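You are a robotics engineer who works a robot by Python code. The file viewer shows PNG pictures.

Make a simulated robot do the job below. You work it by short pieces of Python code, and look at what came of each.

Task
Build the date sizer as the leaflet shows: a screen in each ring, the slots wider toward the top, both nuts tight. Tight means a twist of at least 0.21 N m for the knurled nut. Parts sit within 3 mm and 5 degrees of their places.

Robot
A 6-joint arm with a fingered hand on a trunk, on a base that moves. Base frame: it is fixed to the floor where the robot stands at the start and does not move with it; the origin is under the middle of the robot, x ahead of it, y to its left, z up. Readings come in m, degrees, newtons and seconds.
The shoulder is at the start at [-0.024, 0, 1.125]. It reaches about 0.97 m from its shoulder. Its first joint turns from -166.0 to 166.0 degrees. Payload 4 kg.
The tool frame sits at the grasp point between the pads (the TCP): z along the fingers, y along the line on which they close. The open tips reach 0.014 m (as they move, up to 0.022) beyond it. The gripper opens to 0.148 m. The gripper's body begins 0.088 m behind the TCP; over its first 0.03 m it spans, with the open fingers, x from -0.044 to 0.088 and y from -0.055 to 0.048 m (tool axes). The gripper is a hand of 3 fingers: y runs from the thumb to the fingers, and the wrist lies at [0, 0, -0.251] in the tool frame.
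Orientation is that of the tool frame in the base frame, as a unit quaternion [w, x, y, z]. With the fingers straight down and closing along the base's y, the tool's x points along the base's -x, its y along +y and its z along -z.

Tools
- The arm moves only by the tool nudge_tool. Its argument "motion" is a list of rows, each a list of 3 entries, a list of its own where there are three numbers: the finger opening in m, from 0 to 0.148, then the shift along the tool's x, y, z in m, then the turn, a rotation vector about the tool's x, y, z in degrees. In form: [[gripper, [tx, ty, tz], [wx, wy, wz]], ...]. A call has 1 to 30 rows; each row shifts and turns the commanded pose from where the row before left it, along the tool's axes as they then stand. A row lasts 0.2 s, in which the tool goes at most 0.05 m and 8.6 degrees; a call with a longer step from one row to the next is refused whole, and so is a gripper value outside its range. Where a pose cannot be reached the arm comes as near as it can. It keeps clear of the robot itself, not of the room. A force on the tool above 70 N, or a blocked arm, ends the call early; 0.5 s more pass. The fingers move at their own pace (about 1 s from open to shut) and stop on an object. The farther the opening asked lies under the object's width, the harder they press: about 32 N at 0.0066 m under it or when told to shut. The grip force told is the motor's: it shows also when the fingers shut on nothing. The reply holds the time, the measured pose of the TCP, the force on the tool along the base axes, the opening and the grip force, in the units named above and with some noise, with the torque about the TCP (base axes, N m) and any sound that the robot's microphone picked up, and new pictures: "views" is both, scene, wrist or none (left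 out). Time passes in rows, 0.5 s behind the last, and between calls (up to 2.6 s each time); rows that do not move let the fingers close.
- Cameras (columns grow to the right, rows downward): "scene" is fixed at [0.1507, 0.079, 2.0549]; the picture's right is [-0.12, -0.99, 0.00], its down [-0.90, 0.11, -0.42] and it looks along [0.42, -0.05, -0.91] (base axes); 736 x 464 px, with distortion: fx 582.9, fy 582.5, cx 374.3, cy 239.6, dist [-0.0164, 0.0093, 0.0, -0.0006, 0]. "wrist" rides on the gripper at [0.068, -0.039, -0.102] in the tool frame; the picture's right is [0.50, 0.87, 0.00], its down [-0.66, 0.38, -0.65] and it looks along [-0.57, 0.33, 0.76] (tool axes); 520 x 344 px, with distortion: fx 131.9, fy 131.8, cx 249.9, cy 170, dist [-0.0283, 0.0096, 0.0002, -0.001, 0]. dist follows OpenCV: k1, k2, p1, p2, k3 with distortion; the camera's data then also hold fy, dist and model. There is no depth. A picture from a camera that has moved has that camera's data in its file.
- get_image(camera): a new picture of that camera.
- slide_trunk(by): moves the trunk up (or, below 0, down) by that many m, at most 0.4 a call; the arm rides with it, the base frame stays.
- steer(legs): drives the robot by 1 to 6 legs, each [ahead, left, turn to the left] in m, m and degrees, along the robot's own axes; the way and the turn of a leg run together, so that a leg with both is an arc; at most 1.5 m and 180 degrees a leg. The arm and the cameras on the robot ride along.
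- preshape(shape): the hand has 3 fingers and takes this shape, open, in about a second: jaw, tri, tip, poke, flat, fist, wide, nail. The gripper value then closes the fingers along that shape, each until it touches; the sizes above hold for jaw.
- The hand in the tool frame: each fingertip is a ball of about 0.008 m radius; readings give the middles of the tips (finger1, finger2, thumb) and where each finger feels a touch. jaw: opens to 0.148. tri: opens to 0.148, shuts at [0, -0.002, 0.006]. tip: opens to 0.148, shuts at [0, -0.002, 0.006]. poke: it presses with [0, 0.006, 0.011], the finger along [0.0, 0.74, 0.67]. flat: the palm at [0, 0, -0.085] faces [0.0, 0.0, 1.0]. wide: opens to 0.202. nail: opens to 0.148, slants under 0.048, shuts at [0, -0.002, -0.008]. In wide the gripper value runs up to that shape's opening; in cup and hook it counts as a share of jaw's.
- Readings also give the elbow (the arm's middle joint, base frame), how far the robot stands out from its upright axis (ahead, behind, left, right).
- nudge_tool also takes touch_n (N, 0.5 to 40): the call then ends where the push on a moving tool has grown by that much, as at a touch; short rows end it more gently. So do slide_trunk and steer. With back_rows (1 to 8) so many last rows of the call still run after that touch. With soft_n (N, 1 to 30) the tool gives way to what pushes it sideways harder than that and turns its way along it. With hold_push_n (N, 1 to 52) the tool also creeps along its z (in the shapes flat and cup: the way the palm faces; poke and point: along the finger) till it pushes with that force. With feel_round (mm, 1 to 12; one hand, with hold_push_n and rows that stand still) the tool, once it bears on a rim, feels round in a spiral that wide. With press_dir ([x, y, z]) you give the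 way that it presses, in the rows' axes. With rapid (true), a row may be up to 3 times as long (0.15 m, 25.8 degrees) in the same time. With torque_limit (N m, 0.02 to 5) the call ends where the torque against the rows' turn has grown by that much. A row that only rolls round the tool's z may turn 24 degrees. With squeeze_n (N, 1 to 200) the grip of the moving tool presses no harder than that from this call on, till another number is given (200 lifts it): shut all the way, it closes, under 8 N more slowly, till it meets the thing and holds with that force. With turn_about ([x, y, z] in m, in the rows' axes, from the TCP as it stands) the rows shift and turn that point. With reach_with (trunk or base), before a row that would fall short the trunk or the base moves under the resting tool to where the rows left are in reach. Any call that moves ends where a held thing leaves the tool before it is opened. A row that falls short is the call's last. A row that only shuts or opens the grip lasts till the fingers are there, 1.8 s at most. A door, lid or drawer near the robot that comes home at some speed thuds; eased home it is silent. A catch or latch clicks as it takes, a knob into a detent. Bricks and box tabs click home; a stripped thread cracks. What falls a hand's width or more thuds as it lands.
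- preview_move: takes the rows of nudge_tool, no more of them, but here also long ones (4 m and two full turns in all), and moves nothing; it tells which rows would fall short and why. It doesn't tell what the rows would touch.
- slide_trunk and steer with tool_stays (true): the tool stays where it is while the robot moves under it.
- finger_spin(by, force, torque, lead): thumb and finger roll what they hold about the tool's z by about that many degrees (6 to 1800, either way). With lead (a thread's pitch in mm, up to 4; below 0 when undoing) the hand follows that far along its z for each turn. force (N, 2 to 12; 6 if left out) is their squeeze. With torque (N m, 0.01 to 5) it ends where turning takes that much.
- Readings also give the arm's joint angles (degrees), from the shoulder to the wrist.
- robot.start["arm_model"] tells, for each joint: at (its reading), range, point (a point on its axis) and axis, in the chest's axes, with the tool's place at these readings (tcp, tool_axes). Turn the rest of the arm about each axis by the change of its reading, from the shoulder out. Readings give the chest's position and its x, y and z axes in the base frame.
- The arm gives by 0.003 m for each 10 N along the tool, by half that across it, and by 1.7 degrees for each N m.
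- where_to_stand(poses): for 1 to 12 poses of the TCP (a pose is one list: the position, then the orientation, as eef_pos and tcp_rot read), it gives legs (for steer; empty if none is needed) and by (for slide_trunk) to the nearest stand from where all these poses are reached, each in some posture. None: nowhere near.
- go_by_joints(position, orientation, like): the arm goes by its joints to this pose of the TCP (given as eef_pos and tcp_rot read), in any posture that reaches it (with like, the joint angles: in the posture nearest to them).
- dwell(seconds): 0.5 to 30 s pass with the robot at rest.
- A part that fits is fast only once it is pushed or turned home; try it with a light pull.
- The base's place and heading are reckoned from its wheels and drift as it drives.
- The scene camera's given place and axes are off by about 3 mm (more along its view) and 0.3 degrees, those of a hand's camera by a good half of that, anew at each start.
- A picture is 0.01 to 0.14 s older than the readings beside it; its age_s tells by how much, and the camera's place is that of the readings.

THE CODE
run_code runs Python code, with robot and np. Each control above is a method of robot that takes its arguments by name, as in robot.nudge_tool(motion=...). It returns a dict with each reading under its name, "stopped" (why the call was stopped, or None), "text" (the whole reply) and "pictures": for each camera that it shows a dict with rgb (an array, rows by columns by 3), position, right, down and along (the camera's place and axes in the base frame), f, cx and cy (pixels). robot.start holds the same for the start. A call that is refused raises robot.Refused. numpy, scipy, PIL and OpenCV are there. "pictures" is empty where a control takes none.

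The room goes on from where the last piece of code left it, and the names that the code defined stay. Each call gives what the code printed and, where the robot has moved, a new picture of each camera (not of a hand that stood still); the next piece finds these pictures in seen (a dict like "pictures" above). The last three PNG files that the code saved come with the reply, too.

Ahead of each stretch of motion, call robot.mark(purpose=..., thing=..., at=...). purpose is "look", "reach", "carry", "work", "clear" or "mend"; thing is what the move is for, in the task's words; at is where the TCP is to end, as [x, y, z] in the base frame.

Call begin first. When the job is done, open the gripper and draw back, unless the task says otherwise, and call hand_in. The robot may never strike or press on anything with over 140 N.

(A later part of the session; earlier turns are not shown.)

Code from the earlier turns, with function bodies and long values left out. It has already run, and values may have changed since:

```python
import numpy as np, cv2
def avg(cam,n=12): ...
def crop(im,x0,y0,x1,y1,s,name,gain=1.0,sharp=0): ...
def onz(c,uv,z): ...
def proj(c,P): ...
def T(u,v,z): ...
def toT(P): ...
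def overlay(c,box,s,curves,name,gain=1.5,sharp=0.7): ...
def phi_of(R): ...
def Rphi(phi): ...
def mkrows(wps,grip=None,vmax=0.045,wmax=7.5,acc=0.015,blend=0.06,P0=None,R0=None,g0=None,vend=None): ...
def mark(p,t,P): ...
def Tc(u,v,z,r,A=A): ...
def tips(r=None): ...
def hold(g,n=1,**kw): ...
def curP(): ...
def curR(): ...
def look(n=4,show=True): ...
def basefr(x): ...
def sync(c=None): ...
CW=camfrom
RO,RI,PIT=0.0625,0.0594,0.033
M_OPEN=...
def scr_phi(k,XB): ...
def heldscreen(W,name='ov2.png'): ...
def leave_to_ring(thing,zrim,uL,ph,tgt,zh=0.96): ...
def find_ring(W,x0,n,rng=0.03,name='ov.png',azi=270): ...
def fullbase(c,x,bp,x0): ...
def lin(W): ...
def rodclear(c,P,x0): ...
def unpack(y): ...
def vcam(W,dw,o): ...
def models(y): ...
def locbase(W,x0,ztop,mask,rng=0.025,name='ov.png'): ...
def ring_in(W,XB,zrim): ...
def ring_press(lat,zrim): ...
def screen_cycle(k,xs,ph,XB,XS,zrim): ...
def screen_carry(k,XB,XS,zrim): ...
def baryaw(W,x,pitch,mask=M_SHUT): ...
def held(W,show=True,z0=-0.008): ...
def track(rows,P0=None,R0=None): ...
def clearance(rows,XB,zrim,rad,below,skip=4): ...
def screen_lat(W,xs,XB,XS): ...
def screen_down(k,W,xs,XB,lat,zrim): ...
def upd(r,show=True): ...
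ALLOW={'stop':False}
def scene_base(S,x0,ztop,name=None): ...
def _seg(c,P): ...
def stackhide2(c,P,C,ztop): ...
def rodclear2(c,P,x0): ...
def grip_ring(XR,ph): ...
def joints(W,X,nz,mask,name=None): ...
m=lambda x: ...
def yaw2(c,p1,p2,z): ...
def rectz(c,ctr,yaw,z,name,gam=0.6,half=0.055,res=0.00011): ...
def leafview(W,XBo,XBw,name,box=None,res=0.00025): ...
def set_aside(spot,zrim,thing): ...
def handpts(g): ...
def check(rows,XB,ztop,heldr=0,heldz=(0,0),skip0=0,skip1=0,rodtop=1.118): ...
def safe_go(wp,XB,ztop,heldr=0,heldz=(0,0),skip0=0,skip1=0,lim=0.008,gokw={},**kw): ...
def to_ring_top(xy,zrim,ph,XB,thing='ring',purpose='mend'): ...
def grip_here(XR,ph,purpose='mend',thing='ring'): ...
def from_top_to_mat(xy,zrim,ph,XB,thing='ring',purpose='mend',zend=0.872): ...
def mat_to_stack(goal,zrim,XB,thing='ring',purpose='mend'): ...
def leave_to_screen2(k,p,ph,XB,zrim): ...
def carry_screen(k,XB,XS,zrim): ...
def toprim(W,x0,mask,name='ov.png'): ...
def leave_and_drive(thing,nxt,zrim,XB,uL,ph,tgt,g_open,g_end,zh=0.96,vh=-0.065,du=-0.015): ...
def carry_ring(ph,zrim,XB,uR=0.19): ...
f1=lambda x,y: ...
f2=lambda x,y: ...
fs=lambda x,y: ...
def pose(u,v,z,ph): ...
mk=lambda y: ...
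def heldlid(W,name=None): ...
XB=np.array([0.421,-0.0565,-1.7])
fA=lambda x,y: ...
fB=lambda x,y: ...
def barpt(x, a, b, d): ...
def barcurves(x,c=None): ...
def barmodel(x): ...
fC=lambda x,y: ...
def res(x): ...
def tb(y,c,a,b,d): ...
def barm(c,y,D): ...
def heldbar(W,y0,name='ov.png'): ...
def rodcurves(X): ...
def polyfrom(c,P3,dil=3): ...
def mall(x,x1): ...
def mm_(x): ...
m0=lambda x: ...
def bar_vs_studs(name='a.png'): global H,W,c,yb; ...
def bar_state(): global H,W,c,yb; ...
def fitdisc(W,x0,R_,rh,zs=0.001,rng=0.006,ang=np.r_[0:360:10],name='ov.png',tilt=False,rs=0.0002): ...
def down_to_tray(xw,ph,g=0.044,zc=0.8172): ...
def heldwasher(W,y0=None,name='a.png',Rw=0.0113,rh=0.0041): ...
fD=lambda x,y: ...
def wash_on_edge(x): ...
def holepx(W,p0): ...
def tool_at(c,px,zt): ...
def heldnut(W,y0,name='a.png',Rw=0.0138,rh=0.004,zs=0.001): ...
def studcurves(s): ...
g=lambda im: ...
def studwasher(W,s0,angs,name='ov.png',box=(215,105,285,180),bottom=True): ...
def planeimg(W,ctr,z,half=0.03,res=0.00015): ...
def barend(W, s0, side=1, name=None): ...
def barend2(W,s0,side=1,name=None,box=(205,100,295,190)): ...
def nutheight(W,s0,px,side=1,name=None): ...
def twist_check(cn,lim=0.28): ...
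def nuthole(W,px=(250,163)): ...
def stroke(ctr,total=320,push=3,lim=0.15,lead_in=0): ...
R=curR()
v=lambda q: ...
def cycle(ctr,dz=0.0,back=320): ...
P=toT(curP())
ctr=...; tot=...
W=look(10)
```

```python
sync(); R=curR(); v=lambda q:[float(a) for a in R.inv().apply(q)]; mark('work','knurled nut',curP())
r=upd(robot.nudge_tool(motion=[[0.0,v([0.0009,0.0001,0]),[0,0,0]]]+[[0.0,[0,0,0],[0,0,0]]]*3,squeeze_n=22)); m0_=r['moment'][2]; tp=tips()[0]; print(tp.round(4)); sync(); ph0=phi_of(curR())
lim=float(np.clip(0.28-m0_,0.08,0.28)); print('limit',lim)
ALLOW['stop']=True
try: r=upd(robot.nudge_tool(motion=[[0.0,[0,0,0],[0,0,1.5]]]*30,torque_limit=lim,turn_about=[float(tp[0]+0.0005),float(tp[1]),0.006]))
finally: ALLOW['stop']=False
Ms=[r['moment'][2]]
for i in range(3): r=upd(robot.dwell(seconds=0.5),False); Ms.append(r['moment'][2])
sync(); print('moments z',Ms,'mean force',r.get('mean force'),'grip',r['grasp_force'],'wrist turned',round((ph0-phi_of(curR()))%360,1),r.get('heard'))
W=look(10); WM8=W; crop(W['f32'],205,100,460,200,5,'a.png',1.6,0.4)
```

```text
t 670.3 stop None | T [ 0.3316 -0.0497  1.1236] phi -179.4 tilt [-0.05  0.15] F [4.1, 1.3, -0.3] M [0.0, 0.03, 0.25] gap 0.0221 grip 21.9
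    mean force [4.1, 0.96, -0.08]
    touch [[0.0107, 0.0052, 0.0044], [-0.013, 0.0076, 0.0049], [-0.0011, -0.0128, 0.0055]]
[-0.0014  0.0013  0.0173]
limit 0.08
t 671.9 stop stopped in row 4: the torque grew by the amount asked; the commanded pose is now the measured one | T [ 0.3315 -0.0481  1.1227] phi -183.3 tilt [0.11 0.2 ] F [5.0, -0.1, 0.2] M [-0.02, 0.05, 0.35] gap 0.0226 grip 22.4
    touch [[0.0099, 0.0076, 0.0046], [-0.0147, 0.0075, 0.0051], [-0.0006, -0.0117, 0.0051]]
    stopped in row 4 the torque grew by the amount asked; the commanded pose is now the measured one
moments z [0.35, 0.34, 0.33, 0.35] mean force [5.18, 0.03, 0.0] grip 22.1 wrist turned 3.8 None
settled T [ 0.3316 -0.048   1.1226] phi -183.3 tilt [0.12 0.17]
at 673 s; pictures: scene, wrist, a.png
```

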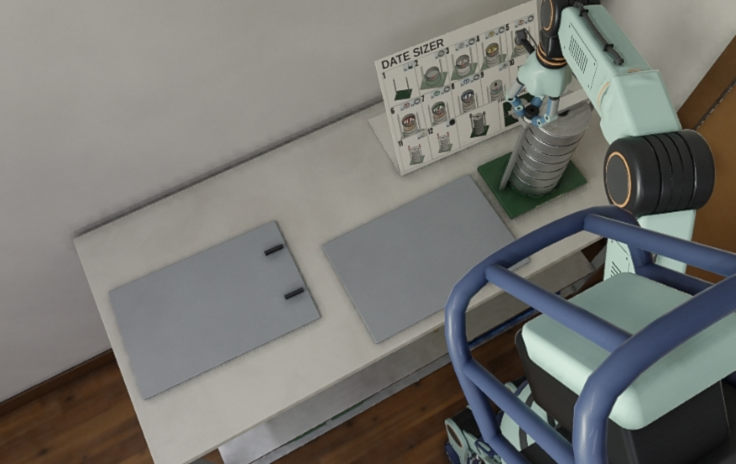

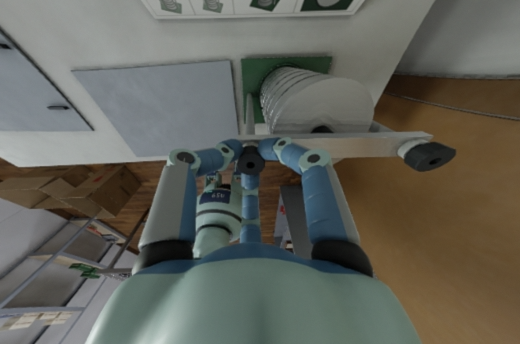

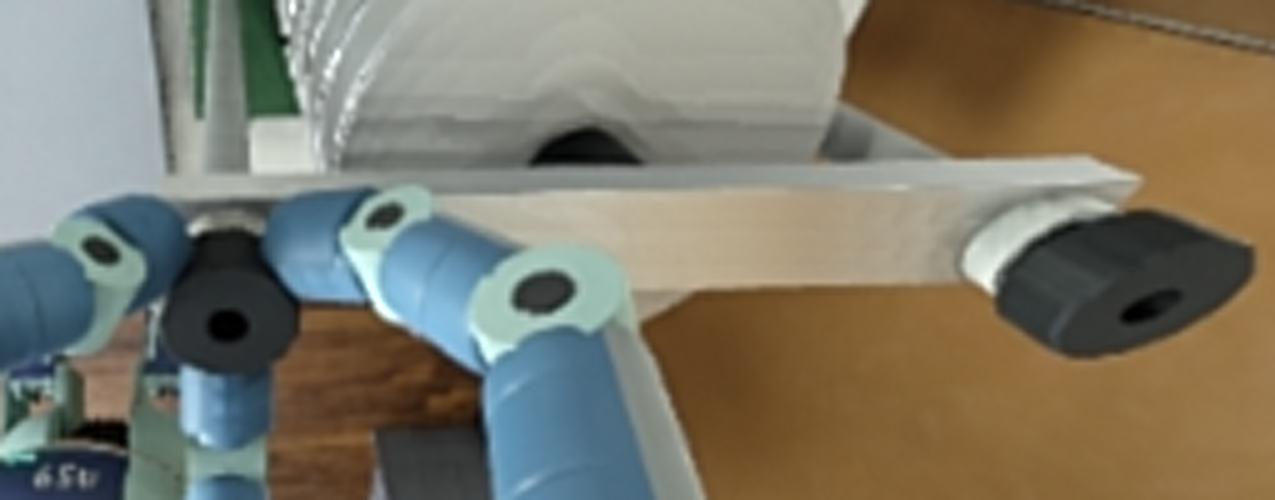

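```python
c0=CW(W); Rt=c0['R']; off=Rt.inv().apply(np.array(c0['position'])-c0['P']); ax={k:Rt.inv().apply(np.array(c0[k])) for k in ('right','down','along')}
def camat(P,ph):
    R=Rphi(ph); c=dict(c0); c['position']=P+R.apply(off)
    for k in ax: c[k]=R.apply(ax[k])
    return c
pts=np.vstack([Tc(0.4225,-0.055,z,0.0625,np.r_[0:360:30]) for z in np.arange(0.83,1.07,0.034)]+[Tc(u,v_,z,0.014,np.r_[0:360:45]) for u,v_ in ((0.3325,-0.052),(0.5125,-0.058)) for z in (1.085,1.097,1.105,1.115,1.123)])
res=[]
for u in (0.2,0.25,0.3,0.35,0.42):
    for v_ in (-0.2,-0.23):
        for z in (1.12,1.16,1.19):
            for ph in range(-170,40,10):
                cc=camat(T(u,v_,z),ph); uv=proj(cc,pts); dep=(pts-cc['position'])@cc['along']
                ok=(dep>0.02)&(uv[:,0]>5)&(uv[:,0]<515)&(uv[:,1]>5)&(uv[:,1]<339); vis=np.zeros(len(pts),bool); ii=uv[ok].astype(int); vis[ok]=~M_OPEN[ii[:,1],ii[:,0]]
                res.append((round(vis.mean(),2),round(float(np.ptp(uv[:,0])*np.ptp(uv[:,1]))),u,v_,z,ph))
res.sort(reverse=True); print(res[:25])
```

```text
[(np.float64(1.0), 8954, 0.42, -0.2, 1.19, 10), (np.float64(1.0), 5109, 0.2, -0.2, 1.19, -80), (np.float64(0.99), 10577, 0.42, -0.2, 1.16, -10), (np.float64(0.99), 8758, 0.42, -0.2, 1.19, -10), (np.float64(0.99), 8472, 0.42, -0.2, 1.19, 0), (np.float64(0.99), 8301, 0.35, -0.2, 1.19, -20), (np.float64(0.99), 8244, 0.42, -0.23, 1.19, 10), (np.float64(0.99), 8234, 0.35, -0.2, 1.19, -30), (np.float64(0.99), 8078, 0.42, -0.23, 1.19, -10), (np.float64(0.99), 7208, 0.3, -0.2, 1.19, -70), (np.float64(0.99), 6353, 0.25, -0.2, 1.19, -80), (np.float64(0.99), 6068, 0.25, -0.23, 1.19, -70), (np.float64(0.98), 10252, 0.42, -0.2, 1.16, 0), (np.float64(0.98), 9876, 0.35, -0.2, 1.16, -20), (np.float64(0.98), 9782, 0.35, -0.2, 1.16, -30), (np.float64(0.98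), 9645, 0.42, -0.23, 1.16, -10), (np.float64(0.98), 8306, 0.35, -0.2, 1.19, -10), (np.float64(0.98), 7825, 0.42, -0.23, 1.19, 0), (np.float64(0.98), 7705, 0.35, -0.23, 1.19, -20), (np.float64(0.98), 7680, 0.35, -0.23, 1.19, -10), (np.float64(0.98), 7306, 0.3, -0.2, 1.19, -30), (np.float64(0.98), 7008, 0.3, -0.2, 1.19, -40), (np.float64(0.98), 6884, 0.3, -0.23, 1.19, -30), (np.float64(0.97), 9358, 0.42, -0.23, 1.16, 0), (np.float64(0.97), 9244, 0.42, -0.2, 1.19, -20)]
at 673 s; pictures: none, as the robot has not moved
```

```python
P=toT(curP()); mark('clear','knurled nut',T(0.2,-0.2,1.19))
r=hold(0.046,squeeze_n=8); assert abs(r['contact_force'][2])<3 and not r.get('touch')
wp=[(T(P[0],P[1],1.172),None,0.048),(T(0.2,-0.2,1.19),-80,0.148)]
rows=mkrows(wp,grip=0.046,blend=0.022,acc=0.012,vend=0.008); print(robot.preview_move(motion=rows[:30])['text'])
r=safe_go(wp,XB,1.097,grip=0.046,blend=0.022,acc=0.012,vend=0.008,skip0=2,lim=0.005)
W=look(14); WF=W; S=avg('scene',14); SF=S
crop(W['f32'],160,110,320,270,7,'a.png',1.4,0.5); crop(S['f32'],465,65,625,230,7,'b.png',1.4,0.5)
print('base',scene_base(S,np.array([0.4122,-0.0542,-1.65]),1.063).round(4))
```

```text
t 675.0 stop None | T [ 0.3332 -0.0495  1.1225] phi -183.2 tilt [0.05 0.1 ] F [-0.2, 0.6, 0.4] M [-0.03, 0.02, 0.01] gap 0.0479 grip 0.0
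    mean force [1.65, 0.17, 0.42]
every row is in reach
fingertips at the last pose, as now bent (base frame): [[0.651, -0.232, 1.185], [0.652, -0.286, 1.184], [0.605, -0.26, 1.184]]
rows 18 clearance {'rod': 0.0108, 'stack': 0.0496}
t 679.0 stop None | T [ 0.1992 -0.1989  1.1877] phi -80.3 tilt [0.1  0.05] F [0.5, -0.2, -0.3] M [-0.04, -0.01, 0.0] gap 0.1477 grip 0.1
settled T [ 0.1992 -0.1989  1.1877] phi -80.3 tilt [0.11 0.02]
base [ 0.4122 -0.0544 -1.3647]
at 679 s; pictures: scene, wrist, a.png, b.png
```

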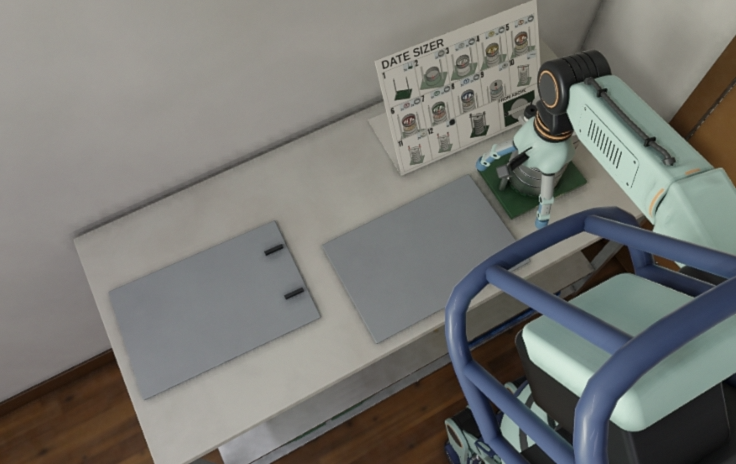

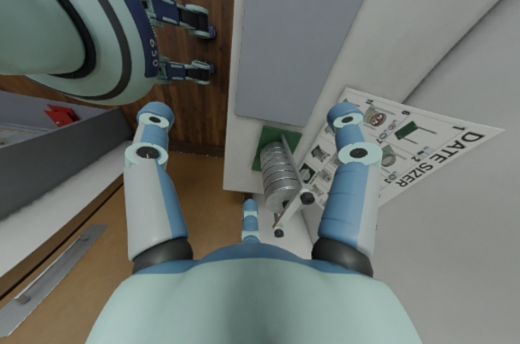

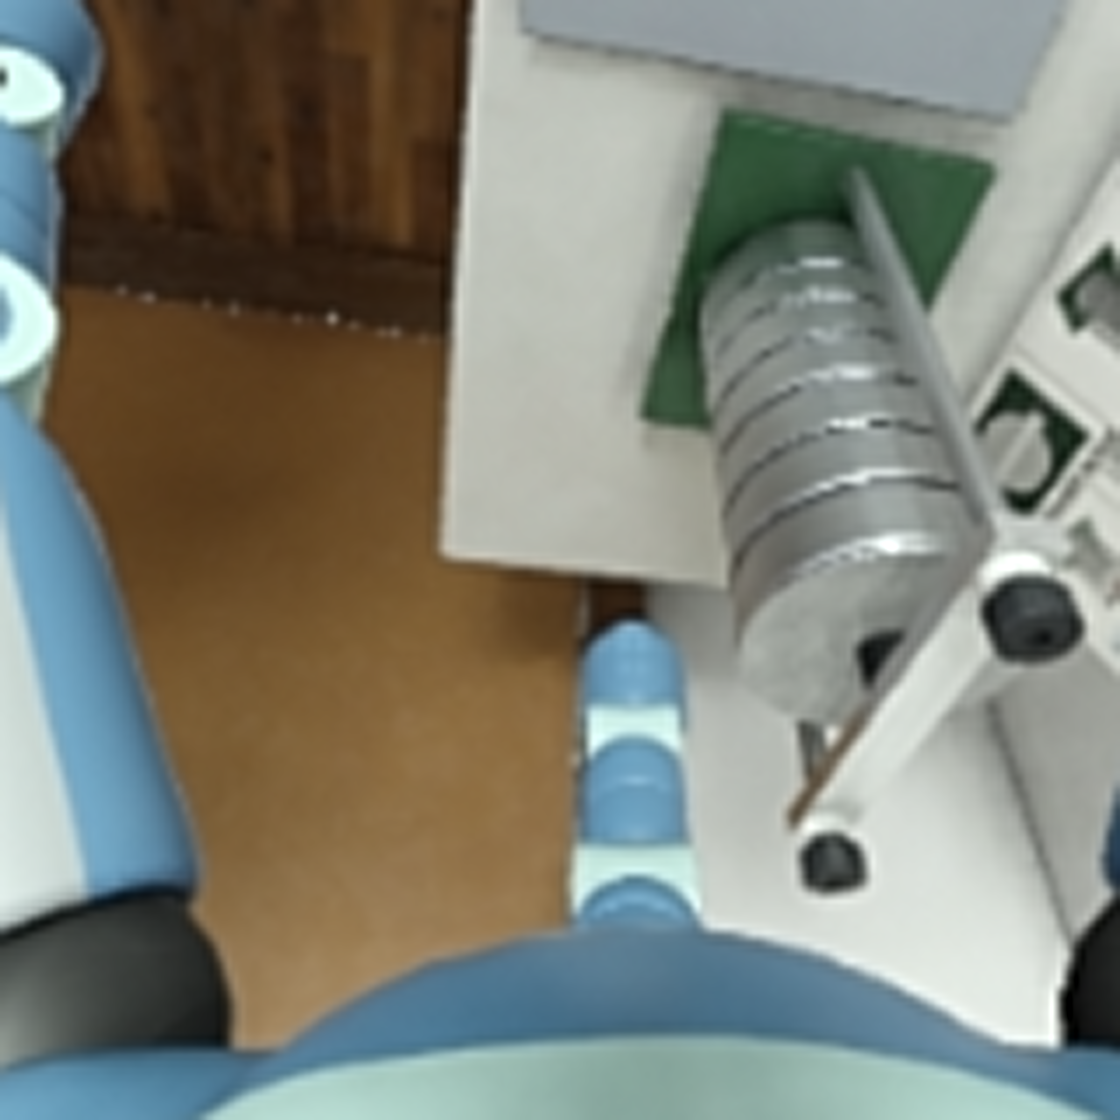

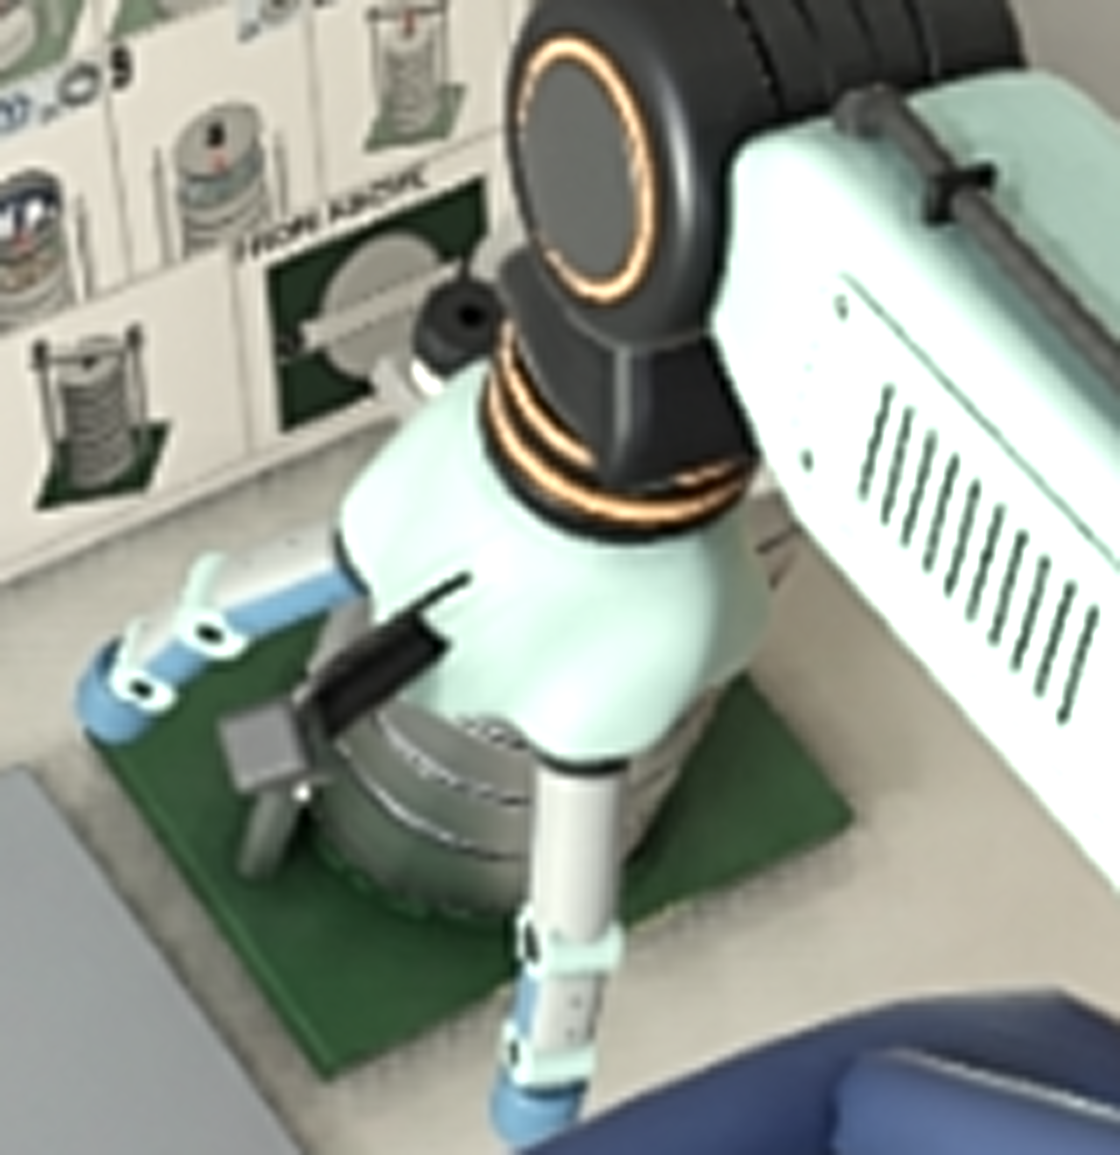

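```python
c=CW(WF); X=locbase(WF,np.array([0.4225,-0.055,-1.7]),1.063,M_OPEN,rng=0.006,name=None); C,eu,ev=basefr(X)
cur=[np.vstack([Tc(X[0],X[1],z,RO,np.r_[150:280:5]) for z in (0.8553,0.8889,0.923,0.957,0.991,1.0254,1.0595)]),Tc(X[0],X[1],1.063,RO,np.r_[0:360:6])]
for s_ in (-1,1):
    a=toT(C+s_*0.09*eu); cur.append(np.vstack([Tc(a[0],a[1],1.123,0.0138,np.r_[0:360:15]),Tc(a[0],a[1],1.097,0.0115,np.r_[150:280:15])]))
overlay(c,(245,120,330,245),9,cur,'a.png',1.3,0.5)
# both nuts in the last close picture
c=CW(WM8); hp=nuthole(WM8); pl=toT(onz(c,hp,1.123)); e=[toT(onz(c,np.array([205+x/5-0.5,100+y/5-0.5]),1.123)) for x,y in ((1151,304),)]
print('left',pl.round(4),'right',e[0].round(4),'spacing if both tops are at 1.123:',round(np.linalg.norm(e[0]-pl),4))
zs=np.arange(1.115,1.132,0.0001); best=min(zs,key=lambda z:abs(np.linalg.norm(onz(c,np.array([205+1151/5-0.5,100+304/5-0.5]),z)[:2]-T(*pl)[:2])-0.18)); print('right top for 0.18 spacing',round(best,4))
```

```text
edges [(40, 40, 0.2), (30, 30, 0.09), (9, 9, 0.09), (17, 17, 0.07), (46, 50, 0.06), (21, 50, 0.54), (2, 3, 0.44), (4, 4, 0.05)]
base [ 0.4191 -0.0531 -1.6339]
left [ 0.332  -0.0496  1.123 ] right [ 0.5129 -0.0548  1.123 ] spacing if both tops are at 1.123: 0.181
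right top for 0.18 spacing 1.1236
at 679 s; pictures: a.png
```

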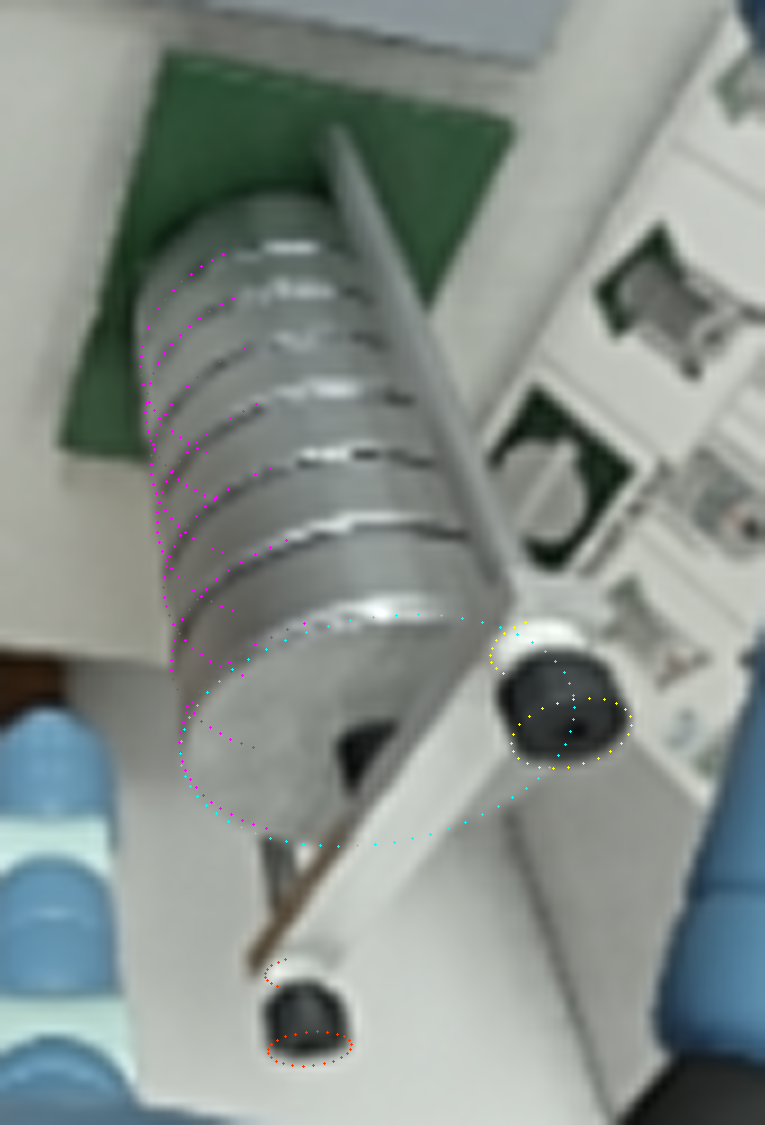

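Request:
hand_in()

```text
Handed in.
```

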